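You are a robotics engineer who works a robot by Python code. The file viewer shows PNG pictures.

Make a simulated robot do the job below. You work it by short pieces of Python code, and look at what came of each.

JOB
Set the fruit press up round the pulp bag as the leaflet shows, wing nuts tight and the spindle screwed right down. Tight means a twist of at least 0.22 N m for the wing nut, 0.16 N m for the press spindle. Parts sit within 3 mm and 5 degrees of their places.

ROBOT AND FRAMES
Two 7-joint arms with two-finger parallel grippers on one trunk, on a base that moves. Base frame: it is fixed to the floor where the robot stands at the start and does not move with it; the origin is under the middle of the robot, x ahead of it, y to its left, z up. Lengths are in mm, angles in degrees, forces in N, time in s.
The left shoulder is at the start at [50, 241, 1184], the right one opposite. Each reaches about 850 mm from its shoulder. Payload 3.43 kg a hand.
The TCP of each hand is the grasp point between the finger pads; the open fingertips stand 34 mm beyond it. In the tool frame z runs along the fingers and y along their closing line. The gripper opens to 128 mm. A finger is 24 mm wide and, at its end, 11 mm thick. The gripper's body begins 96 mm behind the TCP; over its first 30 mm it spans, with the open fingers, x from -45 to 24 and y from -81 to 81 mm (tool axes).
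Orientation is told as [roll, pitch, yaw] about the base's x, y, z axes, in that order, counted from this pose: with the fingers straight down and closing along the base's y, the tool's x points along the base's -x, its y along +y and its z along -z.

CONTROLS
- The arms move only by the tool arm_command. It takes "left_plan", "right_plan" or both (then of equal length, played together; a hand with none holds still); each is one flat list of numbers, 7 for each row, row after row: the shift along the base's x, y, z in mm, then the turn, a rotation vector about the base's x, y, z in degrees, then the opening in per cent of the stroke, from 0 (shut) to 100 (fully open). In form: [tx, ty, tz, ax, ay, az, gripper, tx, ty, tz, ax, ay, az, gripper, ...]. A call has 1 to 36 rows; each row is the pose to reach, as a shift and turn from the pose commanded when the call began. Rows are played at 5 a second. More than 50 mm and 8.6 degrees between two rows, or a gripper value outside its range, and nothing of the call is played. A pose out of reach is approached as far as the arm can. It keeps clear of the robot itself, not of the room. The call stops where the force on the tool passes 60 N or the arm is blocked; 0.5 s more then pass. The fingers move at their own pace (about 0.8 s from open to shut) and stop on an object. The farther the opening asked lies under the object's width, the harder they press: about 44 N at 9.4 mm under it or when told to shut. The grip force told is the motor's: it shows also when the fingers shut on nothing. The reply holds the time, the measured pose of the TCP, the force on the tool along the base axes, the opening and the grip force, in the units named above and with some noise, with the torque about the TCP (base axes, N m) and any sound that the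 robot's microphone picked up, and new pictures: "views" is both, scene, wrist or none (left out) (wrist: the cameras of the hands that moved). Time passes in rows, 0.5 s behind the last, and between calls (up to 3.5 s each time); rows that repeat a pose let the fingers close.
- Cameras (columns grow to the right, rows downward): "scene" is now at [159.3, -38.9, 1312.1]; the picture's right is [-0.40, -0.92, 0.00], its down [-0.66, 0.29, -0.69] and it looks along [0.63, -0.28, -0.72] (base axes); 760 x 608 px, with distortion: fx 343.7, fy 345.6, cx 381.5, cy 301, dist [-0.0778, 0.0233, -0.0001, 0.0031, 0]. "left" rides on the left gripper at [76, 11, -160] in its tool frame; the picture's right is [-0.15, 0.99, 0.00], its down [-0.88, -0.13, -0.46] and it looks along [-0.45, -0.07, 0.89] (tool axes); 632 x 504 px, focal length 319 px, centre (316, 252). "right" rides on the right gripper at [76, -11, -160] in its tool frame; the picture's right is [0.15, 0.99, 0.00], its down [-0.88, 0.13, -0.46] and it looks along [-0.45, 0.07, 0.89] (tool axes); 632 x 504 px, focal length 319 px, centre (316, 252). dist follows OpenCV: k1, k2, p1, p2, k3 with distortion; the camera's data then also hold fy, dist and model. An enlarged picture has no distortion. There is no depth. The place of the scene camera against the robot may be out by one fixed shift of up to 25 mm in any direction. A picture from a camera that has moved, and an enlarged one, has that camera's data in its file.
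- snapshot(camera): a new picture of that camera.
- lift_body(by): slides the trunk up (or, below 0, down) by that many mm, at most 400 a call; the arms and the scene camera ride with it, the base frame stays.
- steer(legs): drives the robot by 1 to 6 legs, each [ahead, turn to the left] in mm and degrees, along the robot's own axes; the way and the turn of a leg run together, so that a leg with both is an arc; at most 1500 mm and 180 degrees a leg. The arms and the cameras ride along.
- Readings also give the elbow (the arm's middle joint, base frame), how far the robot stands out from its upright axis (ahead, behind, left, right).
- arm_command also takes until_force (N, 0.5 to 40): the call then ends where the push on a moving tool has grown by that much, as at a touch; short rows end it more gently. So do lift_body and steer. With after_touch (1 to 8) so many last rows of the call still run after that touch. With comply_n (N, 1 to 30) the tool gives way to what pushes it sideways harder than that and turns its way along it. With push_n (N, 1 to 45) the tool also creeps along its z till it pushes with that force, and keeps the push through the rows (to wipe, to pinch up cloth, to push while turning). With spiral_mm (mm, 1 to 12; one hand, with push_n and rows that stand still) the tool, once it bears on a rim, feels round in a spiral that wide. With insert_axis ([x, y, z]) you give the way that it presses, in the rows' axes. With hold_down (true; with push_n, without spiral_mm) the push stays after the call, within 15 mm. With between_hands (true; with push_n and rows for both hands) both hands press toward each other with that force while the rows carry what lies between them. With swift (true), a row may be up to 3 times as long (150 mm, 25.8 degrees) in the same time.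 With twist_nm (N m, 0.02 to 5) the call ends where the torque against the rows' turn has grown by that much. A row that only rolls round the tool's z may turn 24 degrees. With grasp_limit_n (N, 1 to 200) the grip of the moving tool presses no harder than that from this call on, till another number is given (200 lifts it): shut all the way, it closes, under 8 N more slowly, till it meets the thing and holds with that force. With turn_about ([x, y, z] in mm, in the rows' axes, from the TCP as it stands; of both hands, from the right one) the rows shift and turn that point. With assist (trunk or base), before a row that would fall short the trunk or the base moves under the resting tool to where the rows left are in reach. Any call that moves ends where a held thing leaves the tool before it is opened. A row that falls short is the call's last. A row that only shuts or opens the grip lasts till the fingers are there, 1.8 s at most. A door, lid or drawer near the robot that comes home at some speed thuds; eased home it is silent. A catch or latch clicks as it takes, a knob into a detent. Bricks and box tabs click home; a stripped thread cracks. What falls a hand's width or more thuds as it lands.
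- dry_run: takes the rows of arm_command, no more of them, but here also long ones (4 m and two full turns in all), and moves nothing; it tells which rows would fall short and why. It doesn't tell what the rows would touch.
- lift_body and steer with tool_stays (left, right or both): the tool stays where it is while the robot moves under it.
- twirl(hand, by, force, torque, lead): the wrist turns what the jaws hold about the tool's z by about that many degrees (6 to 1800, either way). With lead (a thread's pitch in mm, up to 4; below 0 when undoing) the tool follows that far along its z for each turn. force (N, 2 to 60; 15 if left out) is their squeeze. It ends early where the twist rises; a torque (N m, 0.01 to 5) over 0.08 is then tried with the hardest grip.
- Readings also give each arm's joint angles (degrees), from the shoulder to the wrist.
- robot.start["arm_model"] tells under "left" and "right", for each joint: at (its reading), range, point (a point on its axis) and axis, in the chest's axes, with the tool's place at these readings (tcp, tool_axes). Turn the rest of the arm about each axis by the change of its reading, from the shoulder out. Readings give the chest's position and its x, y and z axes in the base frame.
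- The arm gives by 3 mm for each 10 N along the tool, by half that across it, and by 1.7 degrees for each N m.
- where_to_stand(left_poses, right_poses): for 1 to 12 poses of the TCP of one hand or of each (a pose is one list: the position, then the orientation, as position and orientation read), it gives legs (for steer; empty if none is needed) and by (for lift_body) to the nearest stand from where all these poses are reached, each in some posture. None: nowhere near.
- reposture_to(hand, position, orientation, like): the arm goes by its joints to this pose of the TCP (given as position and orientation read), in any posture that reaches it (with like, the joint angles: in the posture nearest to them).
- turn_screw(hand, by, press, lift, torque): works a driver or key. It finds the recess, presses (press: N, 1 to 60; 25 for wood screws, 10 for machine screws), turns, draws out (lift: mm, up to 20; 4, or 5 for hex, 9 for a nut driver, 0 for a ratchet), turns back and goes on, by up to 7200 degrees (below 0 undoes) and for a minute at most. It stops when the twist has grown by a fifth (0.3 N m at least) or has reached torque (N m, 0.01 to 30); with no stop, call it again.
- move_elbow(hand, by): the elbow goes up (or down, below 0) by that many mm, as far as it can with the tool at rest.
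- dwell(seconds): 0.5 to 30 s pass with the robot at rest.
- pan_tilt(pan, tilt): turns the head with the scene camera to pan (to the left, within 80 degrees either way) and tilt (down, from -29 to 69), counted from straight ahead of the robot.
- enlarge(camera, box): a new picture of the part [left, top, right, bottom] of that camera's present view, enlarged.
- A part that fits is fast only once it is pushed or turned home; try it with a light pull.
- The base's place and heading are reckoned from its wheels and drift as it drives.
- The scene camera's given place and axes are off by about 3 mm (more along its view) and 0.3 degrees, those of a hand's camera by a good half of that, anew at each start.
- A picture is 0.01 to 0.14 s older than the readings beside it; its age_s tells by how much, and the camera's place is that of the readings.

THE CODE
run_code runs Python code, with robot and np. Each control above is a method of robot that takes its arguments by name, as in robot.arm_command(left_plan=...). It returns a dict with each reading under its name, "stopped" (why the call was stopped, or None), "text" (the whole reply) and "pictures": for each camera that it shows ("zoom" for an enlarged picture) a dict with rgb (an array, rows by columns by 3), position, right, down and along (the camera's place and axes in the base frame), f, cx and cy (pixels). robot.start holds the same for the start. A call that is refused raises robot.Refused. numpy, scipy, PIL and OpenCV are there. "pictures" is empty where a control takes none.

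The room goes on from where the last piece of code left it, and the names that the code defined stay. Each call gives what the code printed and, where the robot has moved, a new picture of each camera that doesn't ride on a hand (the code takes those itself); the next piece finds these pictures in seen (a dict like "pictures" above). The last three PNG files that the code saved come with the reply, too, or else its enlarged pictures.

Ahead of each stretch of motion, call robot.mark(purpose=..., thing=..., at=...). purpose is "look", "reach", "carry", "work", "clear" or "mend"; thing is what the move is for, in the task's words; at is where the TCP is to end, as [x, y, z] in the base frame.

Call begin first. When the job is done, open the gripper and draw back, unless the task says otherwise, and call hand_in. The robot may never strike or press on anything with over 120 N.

Request:
begin()

```text
The code runs in /workdir/runs/start0.
t: 0.0
left_position: [440.2, -16.1, 1158.1]
left_orientation: [-0.1, -0.1, 0.1]
left_contact_force: [-0.5, 0.1, 0.4]
left_wrist_torque: [-0.03, 0.02, -0.01]
left_gripper_width: 127.8
left_grasp_force: 0.1
left_joint angles: [123.1, 5.6, -97.2, 73.7, -57.5, 95.9, -112.3]
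left_elbow: [312.7, 249.8, 1352.4]
right_position: [295.6, -327.5, 1061.7]
right_orientation: [0.0, 0.0, -0.1]
right_contact_force: [-0.1, 0.4, -0.1]
right_wrist_torque: [-0.01, -0.02, 0.01]
right_gripper_width: 128.2
right_grasp_force: 0.1
right_joint angles: [-2.8, 108.9, 20.8, 132.4, 115.7, -89.8, 46.4]
right_elbow: [74.1, -535.6, 1289.9]
trunk travel left (down, up): [-356.0, 46.0]
robot x, y, heading: [0.0, -1.4, 0.0]
stands out: [485.0, 280.0, 314.0, 604.0]
chest position: [0.6, -0.7, 1184.2]
chest axes: [[1.0, 0.0, 0.0], [0.0, 1.0, 0.0], [0.0, 0.0, 1.0]]
head pan, tilt: [-23.6, 46.3]
at 0 s; pictures: scene
```

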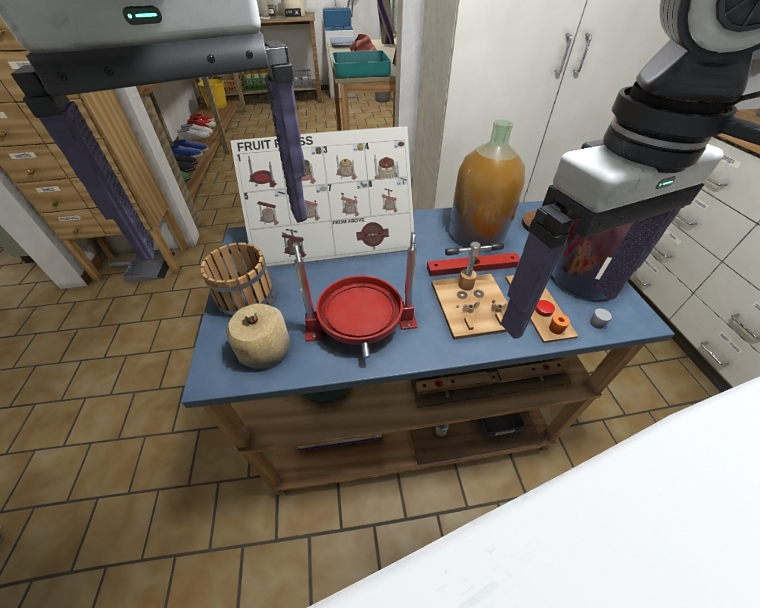

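```python
from PIL import Image
import json
def save(p,name):
    Image.fromarray(p['rgb']).save(name)
r=robot.enlarge(camera='scene',box=[225,120,425,280]); save(r['pictures']['zoom'],'a.png')
print({k:v for k,v in r['pictures']['zoom'].items() if k!='rgb'}, r['pictures']['zoom']['rgb'].shape)
r=robot.enlarge(camera='scene',box=[410,220,630,360]); save(r['pictures']['zoom'],'b.png')
r=robot.enlarge(camera='scene',box=[185,220,435,400]); save(r['pictures']['zoom'],'c.png')
print(robot.start.keys()); print(robot.start['arm_model'])
```

```text
{'position': array([ 159.3,  -38.9, 1312.1]), 'right': array([-0.3997, -0.9166,  0.    ]), 'down': array([-0.6631,  0.2891, -0.6904]), 'along': array([ 0.6329, -0.276 , -0.7234]), 'f': 1255.9, 'cx': 597.3, 'cy': 683.0, 'age_s': 0.087} (607, 760, 3)
dict_keys(['stopped', 'text', 't', 'left_position', 'left_orientation', 'left_contact_force', 'left_wrist_torque', 'left_gripper_width', 'left_grasp_force', 'left_joint angles', 'left_elbow', 'right_position', 'right_orientation', 'right_contact_force', 'right_wrist_torque', 'right_gripper_width', 'right_grasp_force', 'right_joint angles', 'right_elbow', 'trunk travel left (down, up)', 'robot x, y, heading', 'stands out', 'chest position', 'chest axes', 'head pan, tilt', 'pictures', 'arm_model'])
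{'left': {'at': [123.05, 5.64, -97.16, 73.66, -57.48, 95.88, -112.28], 'range': [[-66.0, 170.0], [-23.0, 147.0], [-147.0, 147.0], [2.0, 144.0], [-164.0, 164.0], [-115.0, 115.0], [-172.0, 172.0]], 'point': [[50.0, 176.7, 0.0], [50.0, 241.1, 0.0], [127.6, 250.3, 50.5], [311.6, 251.9, 167.2], [363.1, 171.0, 187.9], [440.3, -16.6, 209.0], [440.3, -16.7, 154.0]], 'axis': [[0.0, -1.0, 0.0], [-0.5454, 0.0, 0.8382], [-0.8341, -0.0983, -0.5427], [0.5308, 0.1241, -0.8383], [-0.3785, 0.9198, -0.1035], [0.9248, 0.3806, 0.0006], [-0.0009, 0.0007, 1.0]], 'slides': [False, False, False, False, False, False, False], 'tcp': [440.5, -16.8, -27.0], 'tool_axes': [[-1.0, -0.0015, -0.0009], [-0.0015, 1.0, -0.0007], [0.0009, -0.0007, -1.0]]}, 'right': {'at': [-2.78, 108.86, 20.82, 132.35, 115.72, -89.82, 46.37], 'range': [[-66.0, 170.0], [-23.0, 147.0], [-147.0, 147.0], [2.0, 144.0], [-164.0, 164.0], [-115.0, 115.0], [-172.0, 172.0]], 'point': [[50.0, -176.8, 0.0], [50.0, -241.2, 0.0], [51.5, -329.2, 30.0], [73.9, -532.2, 105.9], [153.3, -475.3, 114.3], [294.3, -327.9, 113.8], [294.4, -327.9, 58.8]], 'axis': [[0.0, -1.0, 0.0], [-0.9988, 0.0, 0.0486], [0.0157, -0.9463, 0.3229], [-0.3121, 0.3022, 0.9007], [0.6914, 0.7225, -0.0028], [0.7225, -0.6914, 0.0004], [0.0006, 0.0, -1.0]], 'slides': [False, False, False, False, False, False, False], 'tcp': [294.5, -327.9, -122.2], 'tool_axes': [[-1.0, 0.002, -0.0006], [0.002, 1.0, 0.0], [0.0006, 0.0, -1.0]]}}
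at 0 s; pictures: a.png, b.png, c.png
```

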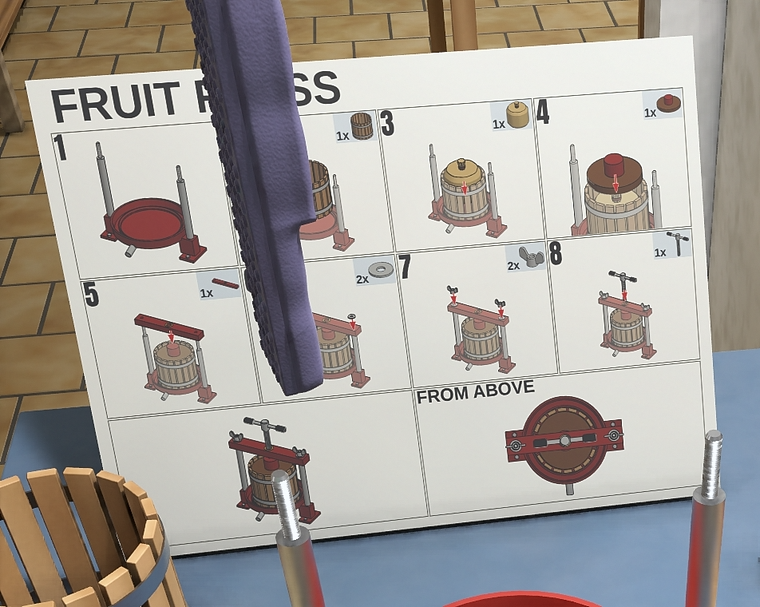

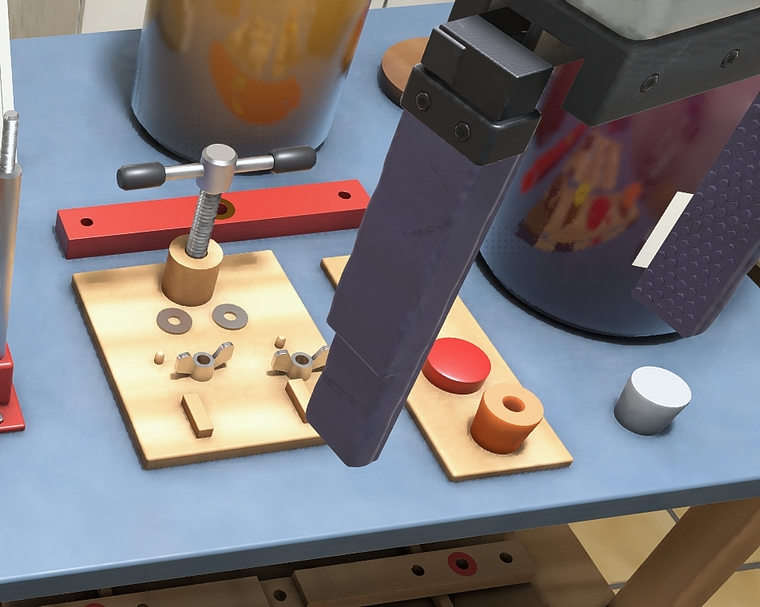

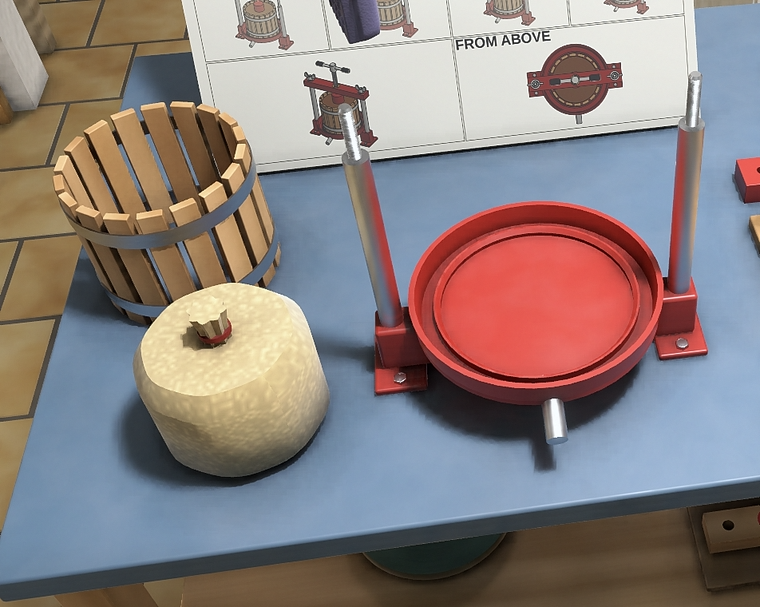

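```python
P={}
for c in ['left','right','scene']:
    r=robot.snapshot(camera=c); P[c+'0']=r['pictures'][c]; 
    if c!='scene': save(r['pictures'][c],c+'.png')
    print({k:v for k,v in r['pictures'][c].items() if k!='rgb'})
r=robot.enlarge(camera='scene',box=[310,130,420,225]); save(r['pictures']['zoom'],'a.png')
```

```text
{'position': array([ 364.9,   -6.2, 1318.2]), 'right': array([ 0.1458,  0.9893, -0.0018]), 'down': array([ 0.8802, -0.1289,  0.4567]), 'along': array([ 0.4515, -0.0682, -0.8897]), 'f': 319.2, 'cx': 316.0, 'cy': 252.0, 'age_s': 0.07}
{'position': array([ 219. , -337.3, 1221.8]), 'right': array([-1.441e-01,  9.895e-01, -5.000e-04]), 'down': array([0.8808, 0.1286, 0.4556]), 'along': array([ 0.451 ,  0.0652, -0.8902]), 'f': 319.2, 'cx': 316.0, 'cy': 252.0, 'age_s': 0.084}
{'position': array([ 159.3,  -38.9, 1312.1]), 'right': array([-0.3997, -0.9166,  0.    ]), 'down': array([-0.6631,  0.2891, -0.6904]), 'along': array([ 0.6329, -0.276 , -0.7234]), 'f': 343.7, 'cx': 381.5, 'cy': 301.0, 'fy': 345.6, 'dist': array([-0.0778,  0.0233, -0.0001,  0.0031,  0.    ]), 'model': 'radial', 'age_s': 0.087}
at 0 s; pictures: left.png, right.png, a.png
```

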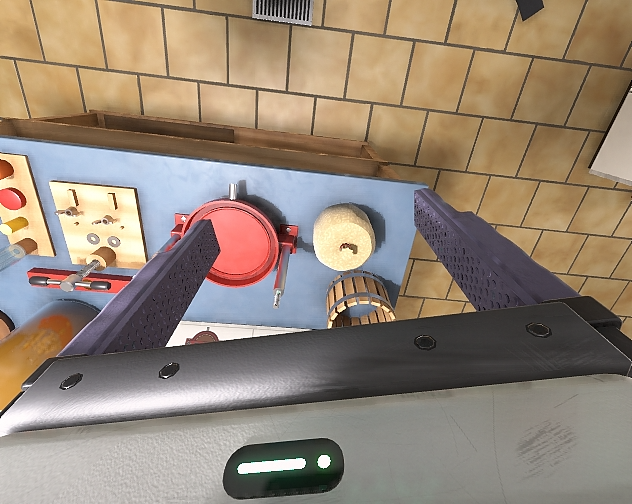

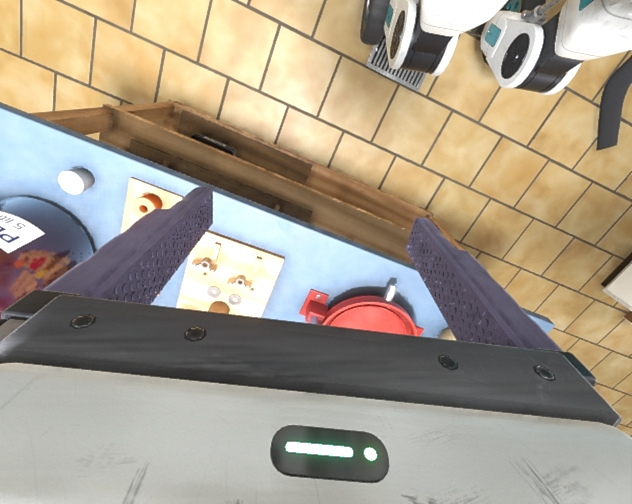

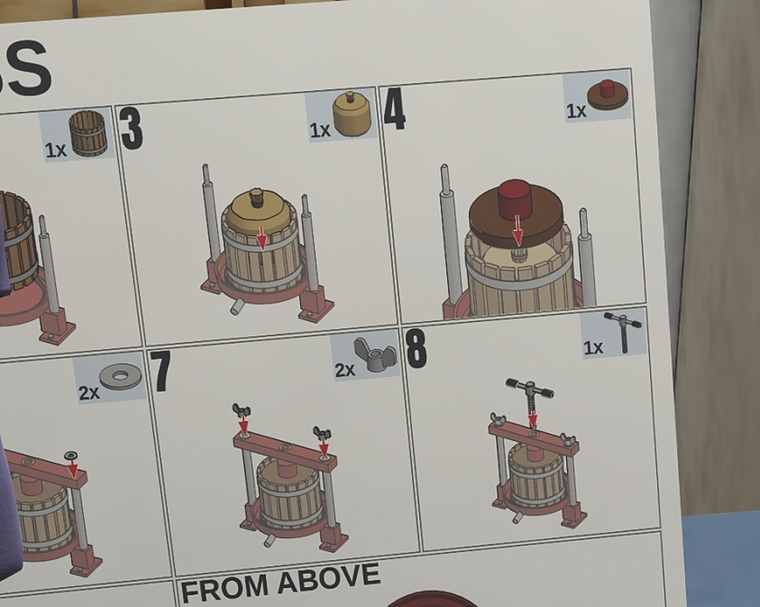

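```python
import cv2
from scipy.spatial.transform import Rotation as Rot
from scipy.optimize import least_squares
def ray(p,u,v):
    fy=p.get('fy',p['f'])
    if 'dist' in p and p['dist'] is not None:
        K=np.array([[p['f'],0,p['cx']],[0,fy,p['cy']],[0,0,1.]])
        x,y=cv2.undistortPointsIter(np.array([[[u,v]]],float),K,np.array(p['dist'],float),None,None,(cv2.TERM_CRITERIA_COUNT|cv2.TERM_CRITERIA_EPS,100,1e-9))[0,0]
    else:
        x,y=(u-p['cx'])/p['f'],(v-p['cy'])/fy
    d=np.array(p['right'])*x+np.array(p['down'])*y+np.array(p['along'])
    return np.array(p['position'],float),d/np.linalg.norm(d)
def onz(p,u,v,z):
    o,d=ray(p,u,v); return o+d*(z-o[2])/d[2]
def proj(p,X):
    X=np.atleast_2d(np.array(X,float))-np.array(p['position'])
    x=X@np.array(p['right']);y=X@np.array(p['down']);z=X@np.array(p['along'])
    x=x/z;y=y/z
    if 'dist' in p and p['dist'] is not None:
        k1,k2,p1,p2,k3=p['dist'];r2=x*x+y*y;k=1+k1*r2+k2*r2*r2+k3*r2**3
        x,y=x*k+2*p1*x*y+p2*(r2+2*x*x),y*k+p1*(r2+2*y*y)+2*p2*x*y
    return np.squeeze(np.stack([p['f']*x+p['cx'],p.get('fy',p['f'])*y+p['cy']],-1))
def tri(*obs):
    A=np.zeros((3,3));b=np.zeros(3);rs=[ray(*o) for o in obs]
    for o,d in rs:
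        M=np.eye(3)-np.outer(d,d);A+=M;b+=M@o
    X=np.linalg.solve(A,b)
    return X.round(1),[round(float(np.linalg.norm(np.cross(X-o,d))),1) for o,d in rs]
def zoom(cam,box,key,fn=None):
    r=robot.enlarge(camera=cam,box=[int(x) for x in box]);P[key]=r['pictures']['zoom'];save(P[key],(fn or key)+'.png');return P[key]
zoom('left',[160,165,410,335],'L0a')
zoom('left',[0,150,200,345],'L0b')
zoom('right',[160,220,430,350],'R0a')
```

```text
at 0 s; pictures: L0a.png, L0b.png, R0a.png
```

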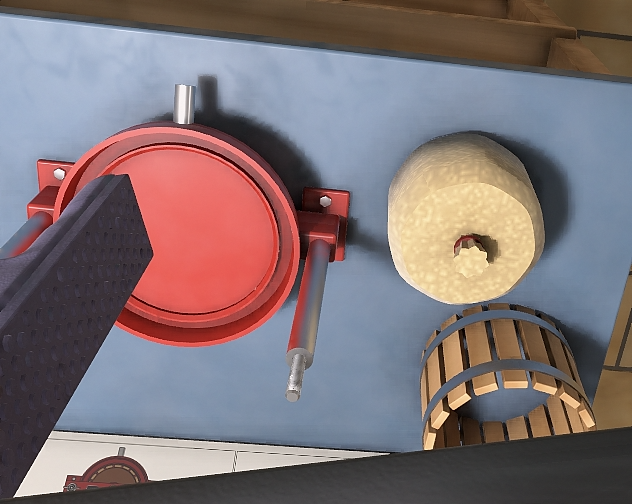

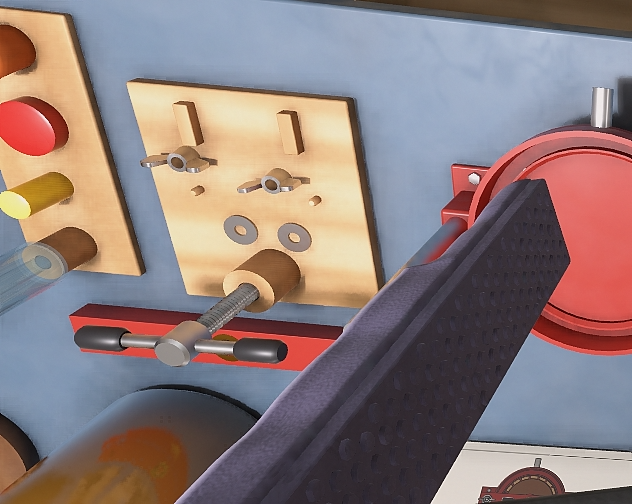

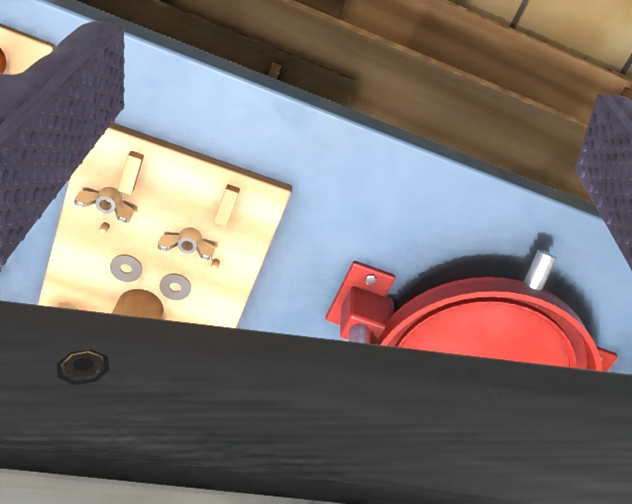

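```python
zoom('scene',[280,225,440,370],'S0a')
zoom('scene',[420,235,540,345],'S0b')
zoom('scene',[190,230,310,380],'S0c')
```

```text
at 0 s; pictures: S0a.png, S0b.png, S0c.png
```

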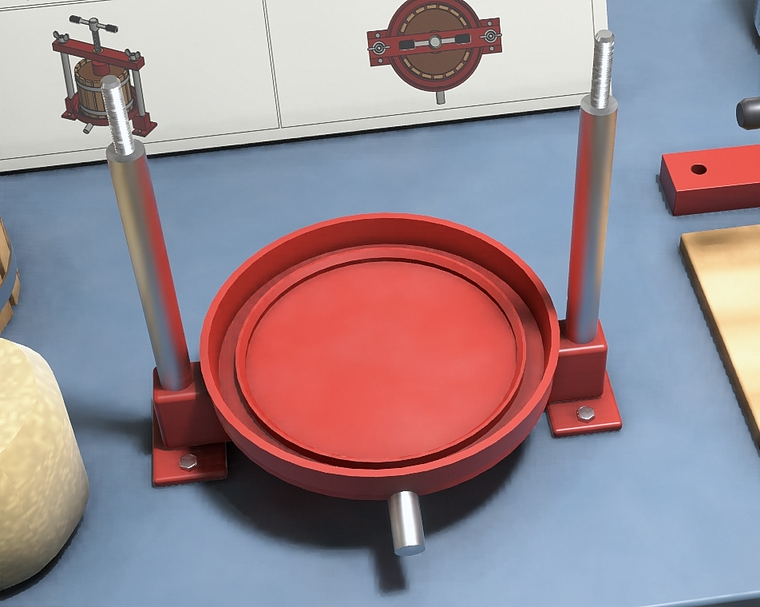

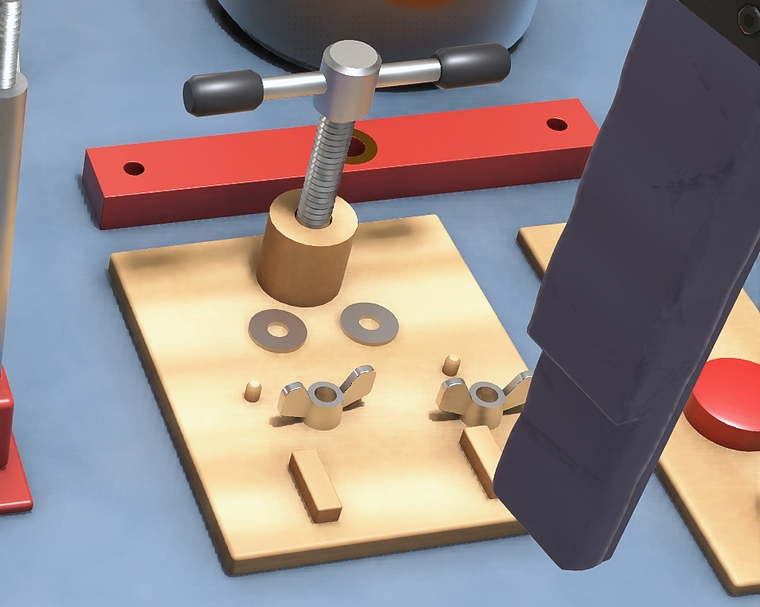

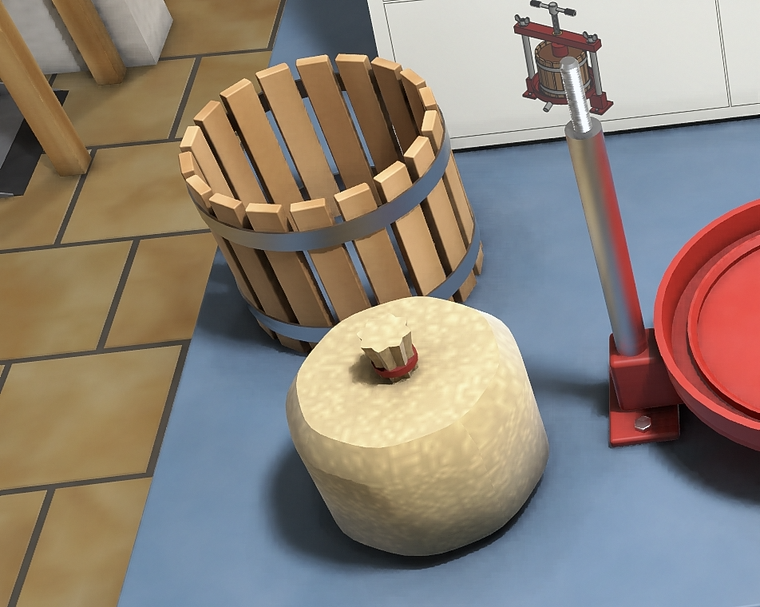

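```python
F={
'screwR':[('L0a',59,174),('R0a',371,279),('S0a',586,413)],
'screwL':[('L0a',326,201),('S0a',188,461)],
'rodL':[('L0a',293,396),('S0a',110,81)],
'wA':[('L0b',295,237),('R0a',175,286),('S0b',277,330)],
'wB':[('L0b',240,229),('R0a',126,268),('S0b',369,323)],
'nA':[('L0b',271,184),('R0a',187,246),('S0b',326,393)],
'nB':[('L0b',177,162),('R0a',105,205),('S0b',486,391)],
'sp':[('L0b',171,351),('S0b',352,54)],
'knot':[('L0a',470,262),('S0c',385,330)],
}
for k,v in F.items():
    print(k,tri(*[(P[a],b,c) for a,b,c in v]), tri(*[(P[a],b,c) for a,b,c in v[:2]]) if len(v)==3 else '')
def sh(p,s):
    q=dict(p);q['position']=np.array(p['position'])+s;return q
def res(s):
    out=[]
    for k,v in F.items():
        obs=[(sh(P[a],s) if a[0]=='S' else P[a],b,c) for a,b,c in v]
        rs=[ray(*o) for o in obs]
        A=sum(np.eye(3)-np.outer(d,d) for o,d in rs);b=sum((np.eye(3)-np.outer(d,d))@o for o,d in rs);X=np.linalg.solve(A,b)
        for o,d in rs: out+=list(np.cross(X-o,d))
    return np.array(out)
s=least_squares(res,np.zeros(3));print(s.x,np.abs(s.fun).max())
for k,v in F.items():
    print(k,tri(*[(sh(P[a],s.x) if a[0]=='S' else P[a],b,c) for a,b,c in v]))
```

```text
screwR (array([ 548.7, -282.1,  757.5]), [5.2, 7.6, 12.2]) (array([ 544.8, -286.4,  753.7]), [1.3, 1.3])
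screwL (array([575.8, -83.5, 802.3]), [2.9, 2.9]) 
rodL (array([ 593.4,  -88.2, 1000. ]), [2.3, 2.3]) 
wA (array([ 572.6, -427.3,  762.9]), [5.1, 7.8, 12.5]) (array([ 568.8, -432.4,  758.7]), [1.2, 1.2])
wB (array([ 559.6, -462.9,  765.1]), [5.1, 7.8, 12.5]) (array([ 555.9, -468.3,  761.1]), [1.1, 1.1])
nA (array([ 526.5, -417.1,  775.4]), [5.0, 7.5, 12.1]) (array([ 522.7, -422.1,  771.3]), [0.7, 0.7])
nB (array([ 500.9, -473.5,  777.1]), [4.7, 8.3, 12.7]) (array([ 497.2, -479.5,  771.6]), [0.9, 0.9])
sp (array([ 569.9, -413.3,  917.3]), [1.1, 1.1]) 
knot (array([587.9,   8. , 896.4]), [3.0, 3.0]) 
[-16.42405971  -9.46936528  -3.48526239] 1.1125656530389847
screwR (array([ 544.8, -286.4,  753.6]), [1.4, 1.3, 0.1])
screwL (array([597.7, -94.2, 750.6]), [0.1, 0.1])
rodL (array([ 620.3, -100.1,  964.1]), [0.2, 0.2])
wA (array([ 568.8, -432.3,  758.8]), [1.1, 1.2, 0.1])
wB (array([ 556. , -468.3,  760.7]), [1.2, 1.0, 0.2])
nA (array([ 522.6, -422.2,  771.2]), [0.8, 0.7, 0.3])
nB (array([ 497.3, -479.3,  772. ]), [0.8, 1.1, 0.4])
sp (array([ 591.4, -456.7,  876.3]), [0.0, 0.0])
knot (array([611.4,   6.2, 853.4]), [0.0, 0.0])
at 0 s; pictures: none, as the robot has not moved
```

```python
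SS=s.x.copy()
for k in ['scene0','S0a','S0b','S0c']: P[k]=sh(P[k],SS)
print('rodR',onz(P['S0a'],604,35,964))
print('table corners',[onz(P['scene0'],u,v,746).round() for u,v in [(183,401),(674,334),(226,229),(540,201)]])
print('plate left edge',onz(P['scene0'],523,217,760))
print('beam holes',onz(P['S0b'],133,168,766),onz(P['S0b'],557,124,766))
print('demijohn',onz(P['scene0'],478,248,746),'jar',onz(P['scene0'],590,302,746))
print('leaflet',onz(P['scene0'],265,265,746),onz(P['scene0'],415,251,746))
zoom('scene',[495,180,595,260],'a')
zoom('left',[0,270,110,380],'b')
zoom('scene',[270,215,410,265],'c')
```

```text
rodR [ 570.02755265 -293.87438991  964.        ]
table corners [array([550., 169., 746.]), array([ 294., -800.,  746.]), array([1079.,   37.,  746.]), array([ 837., -905.,  746.])]
plate left edge [ 767.4352811  -771.81873529  760.        ]
beam holes [ 675.02623079 -424.24821627  766.        ] [ 624.75867686 -616.3949951   766.        ]
demijohn [ 710.54038706 -576.6242888   746.        ] jar [ 440.14998009 -702.0556546   746.        ]
leaflet [869.27180291 -41.20275362 746.        ] [ 765.66014521 -415.99043642  746.        ]
at 0 s; pictures: a.png, b.png, c.png
```

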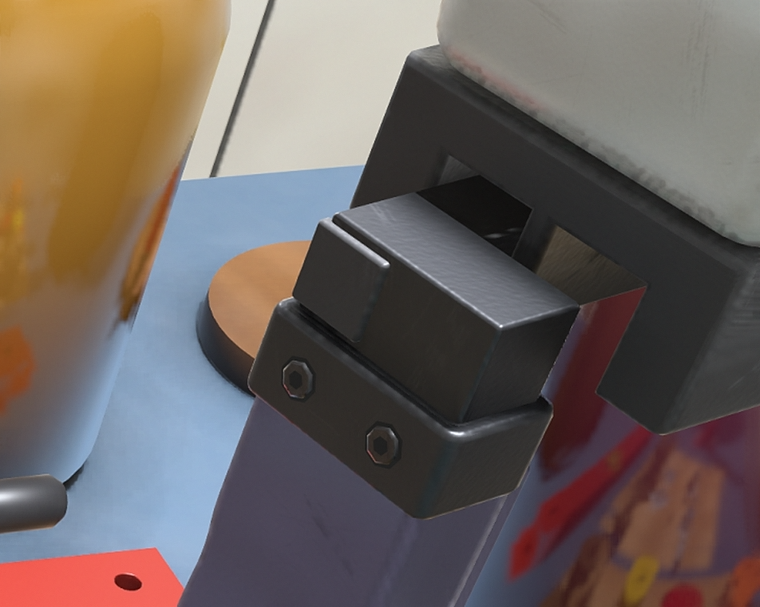

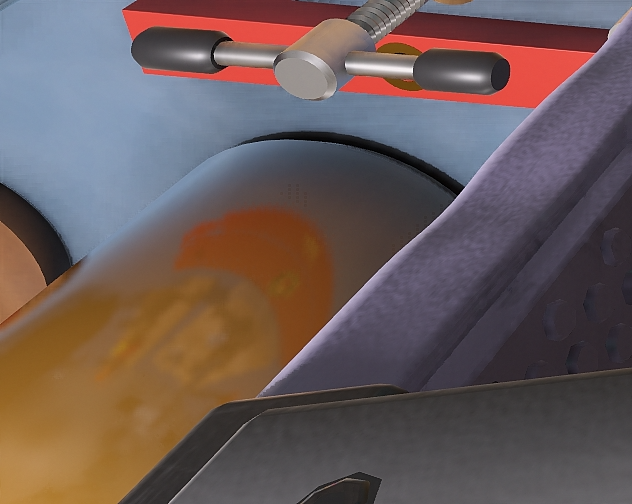

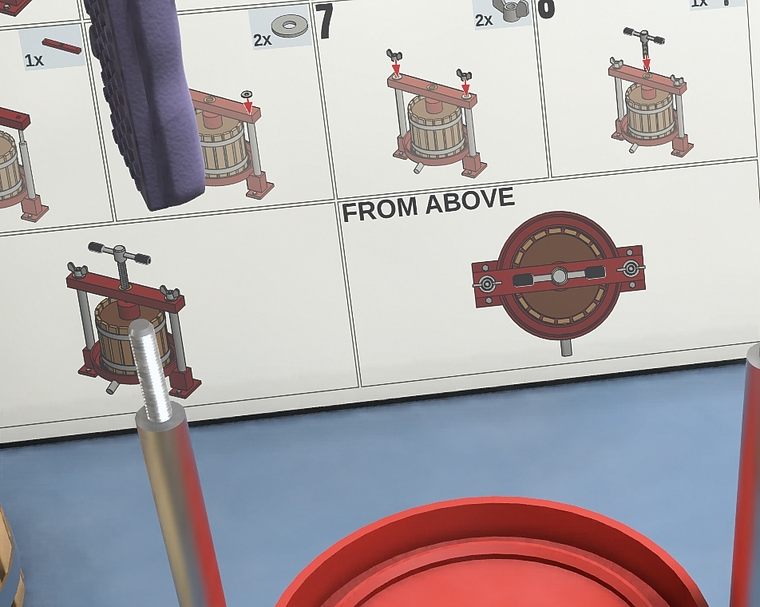

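```python
def fitcircle(obs,x0,fix=None):
    def f(x):
        x=list(x)
        if fix is not None: x=[x[0],x[1],fix,x[2]]
        out=[]
        for k,pts in obs:
            for u,v in pts:
                X=onz(P[k],u,v,x[2]);out.append(np.hypot(X[0]-x[0],X[1]-x[1])-x[3])
        return out
    r=least_squares(f,x0 if fix is None else [x0[0],x0[1],x0[3]]);return r.x.round(1),round(float(np.abs(r.fun).max()),2)
print('basket top',fitcircle([('S0c',[(187,165),(192,136),(208,113),(237,91),(271,71),(313,62),(353,59),(387,64),(414,77),(428,96),(431,122),(417,148),(390,173),(352,192),(308,205),(264,208),(226,202),(197,185)]),('L0a',[(439,414),(457,395),(485,385),(516,382),(545,389),(571,403),(589,424)])],[740,30,860,60]))
print('tray rim outer',fitcircle([('S0a',[(200,357),(385,212),(559,340),(370,477),(245,440),(505,433),(250,263),(510,256)]),('L0a',[(180,127),(299,240),(190,346),(90,160),(265,160),(265,316),(122,328)])],[595,-197,800,85]))
print('tray inner ring outer top',fitcircle([('S0a',[(236,355),(385,244),(526,340),(375,462)]),('L0a',[(180,143),(279,235),(190,321)])],[595,-197,800,70]))
print('tray inner ring inner top',fitcircle([('S0a',[(246,355),(385,256),(517,345),(375,455)]),('L0a',[(274,235),(190,314)])],[595,-197,800,70]))
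print('bag top',fitcircle([('S0c',[(297,400),(380,448),(440,430),(497,345),(430,296),(330,335),(478,395),(325,436)]),('L0a',[(470,182),(408,250),(470,303),(534,245),(510,195),(425,200)])],[611,6,835,42]))
print('rod shoulder',tri((P['L0a'],299,358),(P['S0a'],125,150)))
def overlay(k,items,fn='o.png',scale=1):
    im=P[k]['rgb'].copy()
    if scale!=1: im=cv2.resize(im,None,fx=scale,fy=scale,interpolation=cv2.INTER_CUBIC)
    for it in items:
        it=np.array(it,float)
        if it.ndim==1 and len(it)==4:
            a=np.linspace(0,2*np.pi,73);pts=np.stack([it[0]+it[3]*np.cos(a),it[1]+it[3]*np.sin(a),it[2]+0*a],1)
        elif it.ndim==1: 
            q=(proj(P[k],it)+.5)*scale-.5;cv2.drawMarker(im,(int(round(q[0])),int(round(q[1]))),(0,255,0),cv2.MARKER_CROSS,9,1);continue
        else: pts=it
        q=(proj(P[k],pts)+.5)*scale-.5
        cv2.polylines(im,[np.round(q*16).astype(np.int32)],False,(0,255,0),1,cv2.LINE_AA,4)
    Image.fromarray(im).save(fn)
_z=zoom
def zoom(cam,box,key,fn=None):
    p=_z(cam,box,key,fn)
    if cam=='scene': P[key]=sh(p,SS)
    return P[key]
zoom('scene',[310,270,410,350],'S0t')
zoom('left',[195,195,295,295],'L0t')
zoom('left',[305,195,385,275],'L0g')
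```

```text
basket top (array([768.4,  19. , 855.2,  60.4]), 2.63)
tray rim outer (array([ 593.6, -195.6,  802.1,   86.2]), 4.54)
tray inner ring outer top (array([ 590.5, -195.7,  797.8,   70.9]), 0.73)
tray inner ring inner top (array([ 592.2, -196. ,  793. ,   66. ]), 0.8)
bag top (array([613.5,   8. , 824.7,  44.9]), 2.82)
rod shoulder (array([618.3, -99.9, 930.6]), [0.0, 0.0])
at 0 s; pictures: S0t.png, L0t.png, L0g.png
```

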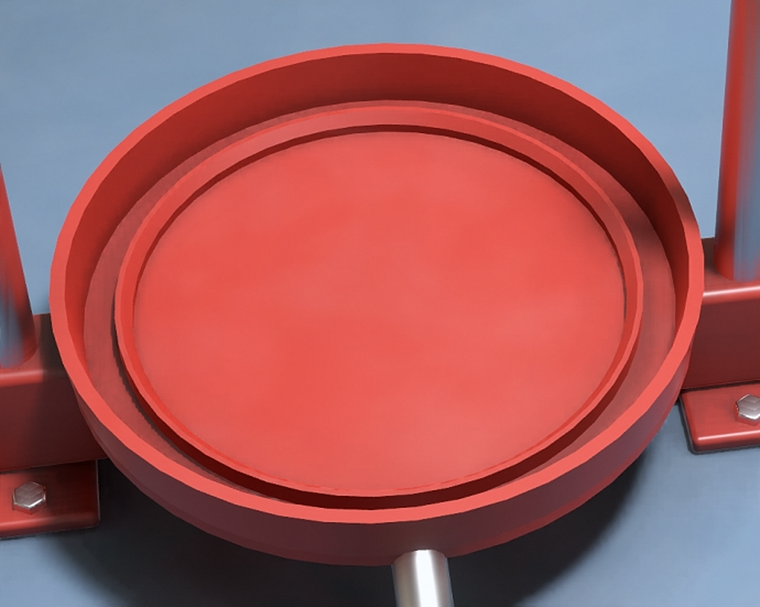

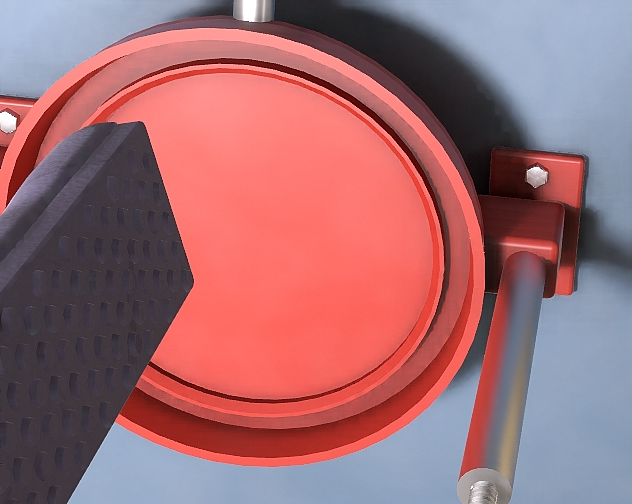

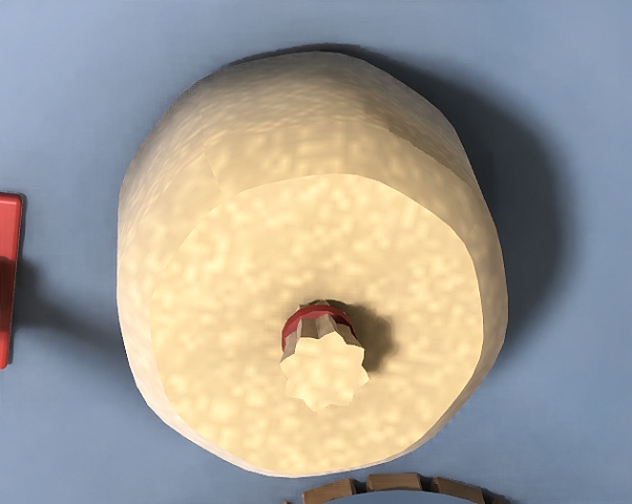

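```python
print('rim outer',fitcircle([('S0t',[(51,285),(385,43),(703,265),(375,523)]),('L0t',[(240,28),(484,260),(265,466),(118,413)])],[595,-197,800,85]))
print('floor inner',fitcircle([('S0t',[(135,305),(385,131),(624,290)]),('L0t',[(430,250),(265,398)])],[595,-197,800,65]))
print('ring top outer',fitcircle([('S0t',[(115,300),(385,105),(642,285),(375,496)]),('L0t',[(230,63),(444,255),(265,418)])],[595,-197,800,65]))
for z in [0,100,200]:
    print(z,[onz(P['right0'],u,v,z).round() for u,v in [(425,73),(545,93),(490,55)]])
def Rtool(rpy):
    return Rot.from_euler('xyz',rpy,degrees=True)*Rot.from_matrix(np.diag([-1,1,-1.]))
L=[[710,34,845,0,0,-104],[611,6,860,0,0,-15],[594,-196,1080,0,0,-15],[619,-100,975,0,0,-15]]
R=[[650,-520,780,0,0,75],[569,-432,792,0,0,-15],[497,-479,792,0,0,-15],[570,-293,975,0,0,-15],[594,-196,1090,0,0,-15]]
print(robot.where_to_stand(left_poses=L,right_poses=R)['text'])
print(robot.where_to_stand(right_poses=[[730,-810,800,0,0,-15]])['text'])
zoom('scene',[220,340,620,500],'a')
```

```text
rim outer (array([ 592.7, -195.9,  804. ,   86.2]), 2.08)
floor inner (array([ 593.3, -196.7,  788.7,   65.7]), 0.65)
ring top outer (array([ 594.3, -196.8,  792.8,   71. ]), 0.42)
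0 [array([121.,  16.,   0.]), array([119., 440.,   0.]), array([ 41., 210.,   0.])]
100 [array([129., -13., 100.]), array([128., 376., 100.]), array([ 55., 166., 100.])]
200 [array([137., -42., 200.]), array([136., 313., 200.]), array([ 70., 121., 200.])]
legs: [[0.0, -26.6], [167.7, 0.0], [0.0, 26.6]]
by: 0.0
legs: [[0.0, -81.9], [530.3, 0.0], [0.0, 111.9]]
by: -100.0
at 0 s; pictures: scene, a.png
```

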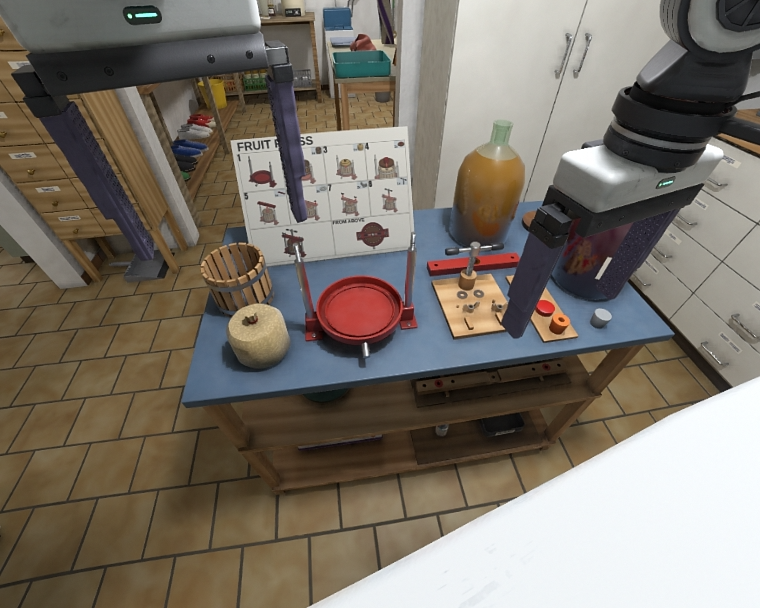

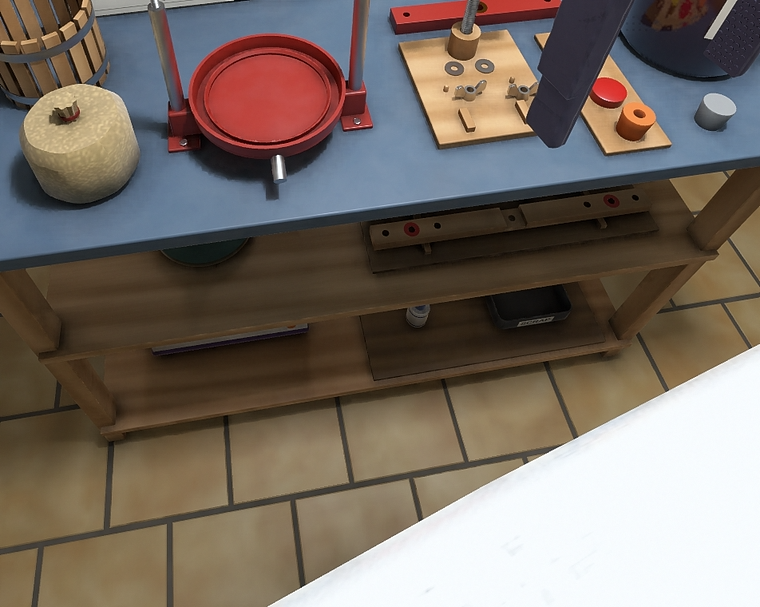

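```python
zoom('right',[300,0,632,260],'a')
zoom('left',[150,0,632,200],'b')
```

```text
at 0 s; pictures: a.png, b.png
```

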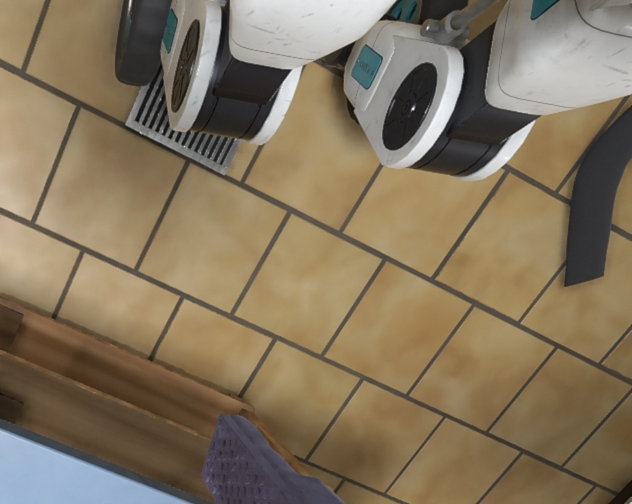

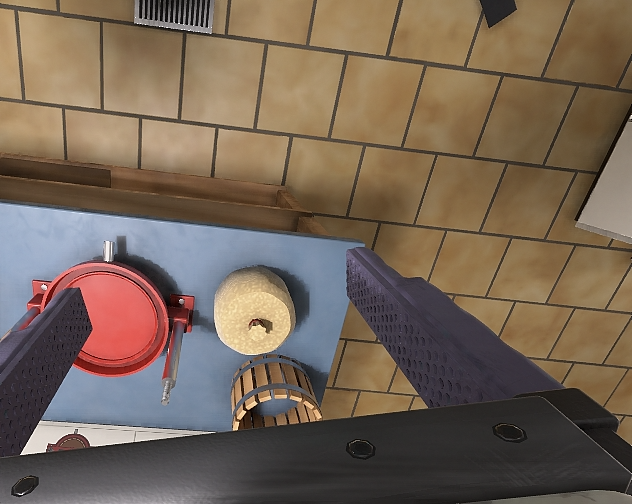

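```python
zoom('scene',[495,180,595,260],'S0p');zoom('left',[0,270,110,380],'L0p')
print(fitcircle([('S0p',[(208,300),(230,262),(290,241),(225,342),(250,365)]),('L0p',[(0,222),(30,255),(45,288)])],[730,-810,760,54]))
print(fitcircle([('S0p',[(208,300),(230,262),(290,241),(225,342),(250,365)]),('L0p',[(0,222),(30,255),(45,288)])],[730,-810,760,54],fix=758))
zoom('scene',[440,100,700,350],'a')
zoom('right',[0,120,220,330],'b')
```

```text
(array([ 703.4, -778.4,  783.1,   53.4]), 5.83)
(array([ 729. , -815.2,   56.7]), 6.06)
at 0 s; pictures: L0p.png, a.png, b.png
```

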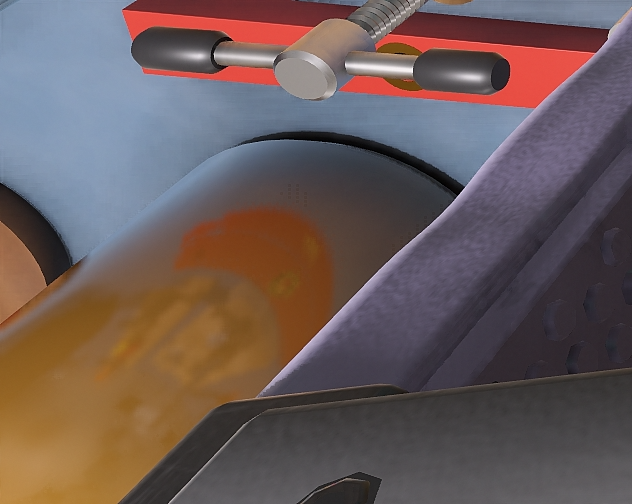

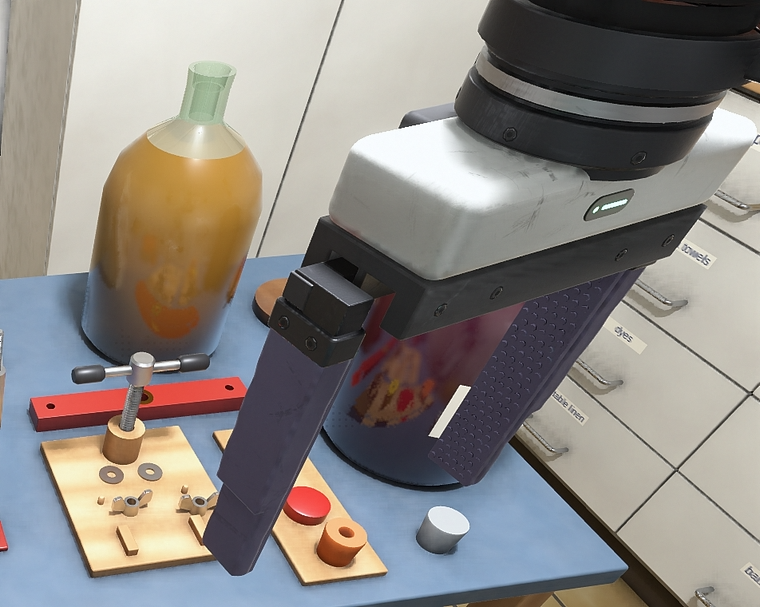

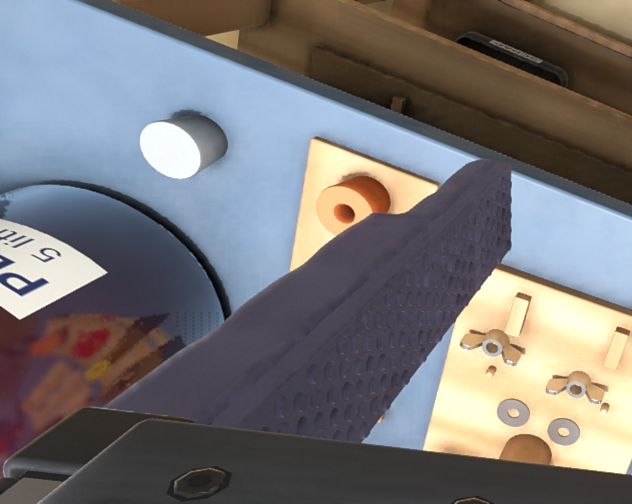

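```python
C0=np.array([594.,-196.5]);TH0=-14.55
def R2(a):
    a=np.radians(a);return np.array([[np.cos(a),-np.sin(a)],[np.sin(a),np.cos(a)]])
def toT(X): return R2(-TH0)@(np.array(X[:2])-C0)
def vert(p,u,v,xy):
    o,d=ray(p,u,v);t=(np.array(xy)-o[:2])@d[:2]/(d[:2]@d[:2]);return o+t*d
print('D1',fitcircle([('scene0',[(448,230),(455,242),(478,249),(497,245),(507,233)]),('L0p',[(300,133),(400,155),(460,190),(240,145)])],[770,-635,746,85],fix=748))
print('D2',fitcircle([('scene0',[(553,283),(570,296),(595,302),(615,297)]),('right0',[(20,196),(60,205),(88,232),(96,252)])],[475,-779,746,85],fix=748))
print('D1 top',vert(P['scene0'],503,123,(772,-635)))
print('edge',toT([550,169]),toT([294,-800]), toT(onz(P['right0'],0,103,746)),toT(onz(P['left0'],200,160,746)))
print('shelf corner',tri((P['scene0'],240,451),(P['left0'],384,163)))
def test(su,sv,h,L,R):
    def cv(p):
        q=R2(-h)@(np.array(p[:2])-[su,sv]);return [q[0],q[1],p[2],0,0,p[3]-h]
    kw={}
    if L: kw['left_poses']=[cv(p) for p in L]
    if R: kw['right_poses']=[cv(p) for p in R]
    return robot.where_to_stand(**kw)['text'].replace('\n',' ')
Lp=[[54,252,849,-90],[54,252,1000,-90],[-60,60,1090,-90],[-60,0,893,-90],[-35,200,865,0],[0,0,1100,0]]
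Rp=[[281,-561,795,80],[281,-561,1050,80]]
Rq=[[135,-300,782,90],[0,0,1010,90],[35,-235,793,30],[-23,-298,793,90],[0,100,990,30],[0,-100,990,30],[0,0,1100,90]]
for st in [(-410,-160,28),(-410,-160,32),(-420,-170,32),(-430,-190,30),(-410,-140,35)]:
    print(st,'|',test(*st,Lp,None),'|',test(*st,None,Rp),'|',test(*st,None,Rq))
```

```text
D1 (array([ 774.1, -616.3,   83. ]), 6.83)
D2 (array([ 508.4, -747.3,   82.9]), 1.73)
D1 top [ 780.23630079 -625.91062051 1036.25098855]
edge [-134.41152198  342.72407671] [-138.76447939 -659.51244815] [-145.69837136 -617.78439562] [-135.96799082  -64.89589202]
shelf corner (array([567.9, 151.2, 443.9]), [4.0, 4.0])
(-410, -160, 28) | legs: [[0.0, -45.0], [106.1, 0.0], [0.0, 45.0]] by: 0.0 | legs: [[0.0, -45.0], [106.1, 0.0], [0.0, 45.0]] by: 0.0 | legs: [[0.0, -90.0], [-75.0, 0.0], [0.0, 105.0]] by: 0.0
(-410, -160, 32) | legs: [[150.0, 0.0]] by: 0.0 | legs: [[0.0, -45.0], [106.1, 0.0], [0.0, 45.0]] by: 0.0 | legs: [[0.0, -90.0], [-150.0, 0.0], [0.0, 90.0]] by: 0.0
(-420, -170, 32) | legs: [[150.0, 0.0]] by: 0.0 | legs: [[0.0, -45.0], [106.1, 0.0], [0.0, 45.0]] by: 0.0 | legs: [[0.0, 15.0]] by: 0.0
(-430, -190, 30) | legs: [[150.0, 0.0]] by: 0.0 | legs: [[0.0, -45.0], [106.1, 0.0], [0.0, 45.0]] by: 0.0 | legs: [[0.0, 15.0]] by: 0.0
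(-410, -140, 35) | legs: [[150.0, 0.0]] by: 0.0 | legs: [[0.0, -45.0], [106.1, 0.0], [0.0, 45.0]] by: 0.0 | legs: [[0.0, 15.0]] by: 0.0
at 0 s; pictures: scene
```

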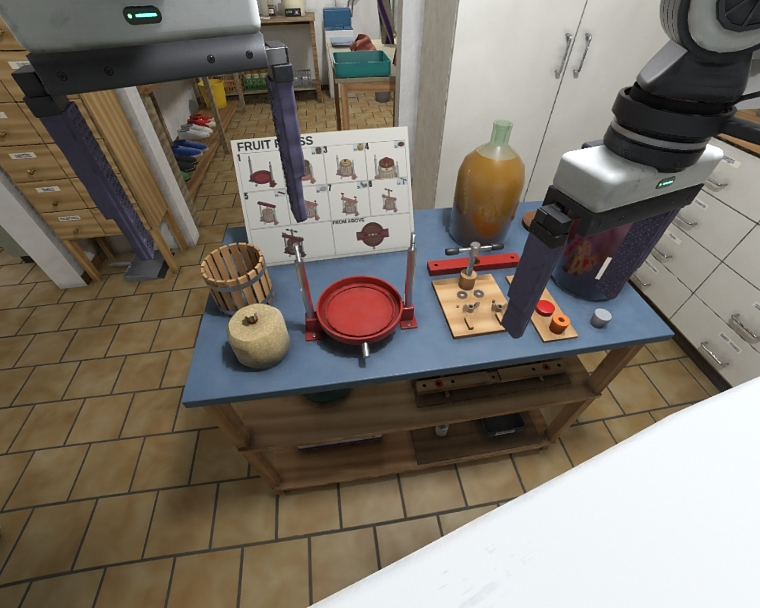

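```python
AM=robot.start['arm_model']
def fk(h,q):
    m=AM[h];Rm=np.eye(3);t=np.zeros(3);pts=[]
    for i in range(7):
        a=np.array(m['axis'][i]);p=np.array(m['point'][i]);pts.append(Rm@p+t)
        Ri=Rot.from_rotvec(a/np.linalg.norm(a)*np.radians(q[i]-m['at'][i])).as_matrix()
        t=Rm@(p-Ri@p)+t;Rm=Rm@Ri
    return Rm@np.array(m['tcp'])+t,Rm@np.array(m['tool_axes']).T,pts
def ik(h,p,Rm,q0,w=0.02):
    rg=np.array(AM[h]['range'])
    def f(q):
        a,b,_=fk(h,q);return np.r_[a-p,300*Rot.from_matrix(b@Rm.T).as_rotvec(),w*(q-q0)]
    r=least_squares(f,np.clip(q0,rg[:,0]+1.1,rg[:,1]-1.1),bounds=(rg[:,0]+1,rg[:,1]-1));return r.x,np.linalg.norm(r.fun[:6])
st=robot.start
p0=np.array(st['right_position'])
for d in [520,545,560,575,590]:
    a=np.radians(-55);tgt=np.array([50+d*np.cos(a),-241+d*np.sin(a),795])
    print(d,robot.dry_run(right_plan=list(tgt-p0+[0,0,200])+[0,0,48,60]+list(tgt-p0)+[0,0,48,60])['text'])
p0=np.array(st['left_position'])
for d in [520,545,560,575,590]:
    a=np.radians(-10);tgt=np.array([50+d*np.cos(a),241+d*np.sin(a),849])
    for yw in [-118,62]:
        print(d,yw,robot.dry_run(left_plan=list(tgt-p0+[0,0,150])+[0,0,yw,60]+list(tgt-p0)+[0,0,yw,60])['text'])
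```

```text
520 every row is in reach
545 every row is in reach
560 every row is in reach
575 every row is in reach
590 right hand would fall short: row 2 (row 2: joint 1, 5 at its end (1 is at the shoulder); short by 90.0 mm and 0.0 degrees; another posture of the arm reaches the last pose; with assist the robot looks for a place from which the rows are in reach)
520 -118 left hand would fall short: row 1, 2 (row 1: joint 7 at its end (1 is at the shoulder); short by 138.0 mm and 63.0 degrees; another posture of the arm reaches the last pose; with assist the robot looks for a place from which the rows are in reach)
520 62 every row is in reach
545 -118 left hand would fall short: row 1, 2 (row 1: joint 7 at its end (1 is at the shoulder); short by 147.0 mm and 64.0 degrees; another posture of the arm reaches the last pose; with assist the robot looks for a place from which the rows are in reach)
545 62 every row is in reach
560 -118 left hand would fall short: row 1, 2 (row 1: joint 7 at its end (1 is at the shoulder); short by 154.0 mm and 66.0 degrees; another posture of the arm reaches the last pose; with assist the robot looks for a place from which the rows are in reach)
560 62 every row is in reach
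575 -118 left hand would fall short: row 1, 2 (row 1: joint 7 at its end (1 is at the shoulder); short by 160.0 mm and 66.0 degrees; another posture of the arm reaches the last pose; with assist the robot looks for a place from which the rows are in reach)
575 62 every row is in reach
590 -118 left hand would fall short: row 1, 2 (row 1: joint 7 at its end (1 is at the shoulder); short by 167.0 mm and 67.0 degrees; another posture of the arm reaches the last pose; with assist the robot looks for a place from which the rows are in reach)
590 62 every row is in reach
at 0 s; pictures: scene
```

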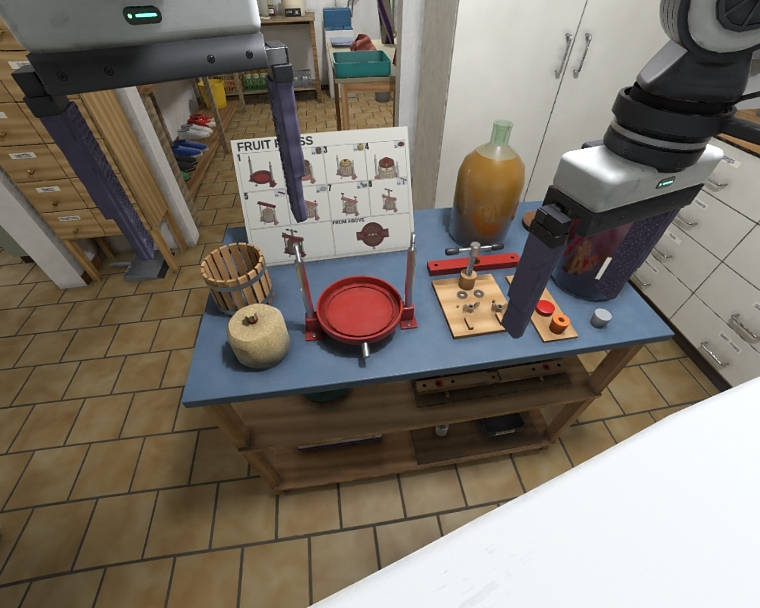

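```python
tg=C0+R2(TH0)@np.array([-412,-160]);ang=np.degrees(np.arctan2(tg[1],tg[0]));print(tg,ang,np.linalg.norm(tg))
robot.mark(purpose='reach',thing='basket',at=[720,50,850])
r=robot.steer(legs=[[0,float(ang)],[float(np.linalg.norm(tg)),0],[0,float(22+TH0-ang)]]);print(r['text'])
P['scene1']=r['pictures']['scene'];save(P['scene1'],'a.png')
```

```text
[ 155.01738083 -247.86399579] -57.97760115117332 292.3473084690841
t: 7.6
left_position: [609.2, -210.8, 1157.6]
left_orientation: [-0.1, -0.1, 7.1]
left_contact_force: [0.3, 0.1, 0.3]
left_wrist_torque: [0.0, -0.01, 0.01]
left_gripper_width: 127.8
left_grasp_force: 0.1
left_joint angles: [123.0, 5.6, -97.1, 73.6, -57.5, 96.0, -112.3]
left_elbow: [452.6, 38.4, 1351.7]
right_position: [501.8, -538.3, 1062.5]
right_orientation: [0.1, -0.1, 6.9]
right_contact_force: [-0.2, -0.2, 0.0]
right_wrist_torque: [-0.03, -0.02, 0.01]
right_gripper_width: 128.2
right_grasp_force: 0.1
right_joint angles: [-2.6, 108.8, 20.7, 132.4, 115.7, -89.9, 46.4]
right_elbow: [309.1, -768.6, 1290.1]
trunk travel left (down, up): [-356.0, 46.0]
robot x, y, heading: [170.3, -248.8, 7.4]
stands out: [486.0, 280.0, 314.0, 604.0]
chest position: [170.1, -248.7, 1185.0]
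chest axes: [[0.9924, 0.1228, 0.0], [-0.1228, 0.9924, 0.0001], [0.0, -0.0001, 1.0]]
head pan, tilt: [-23.6, 46.3]
at 8 s; pictures: scene, a.png
```

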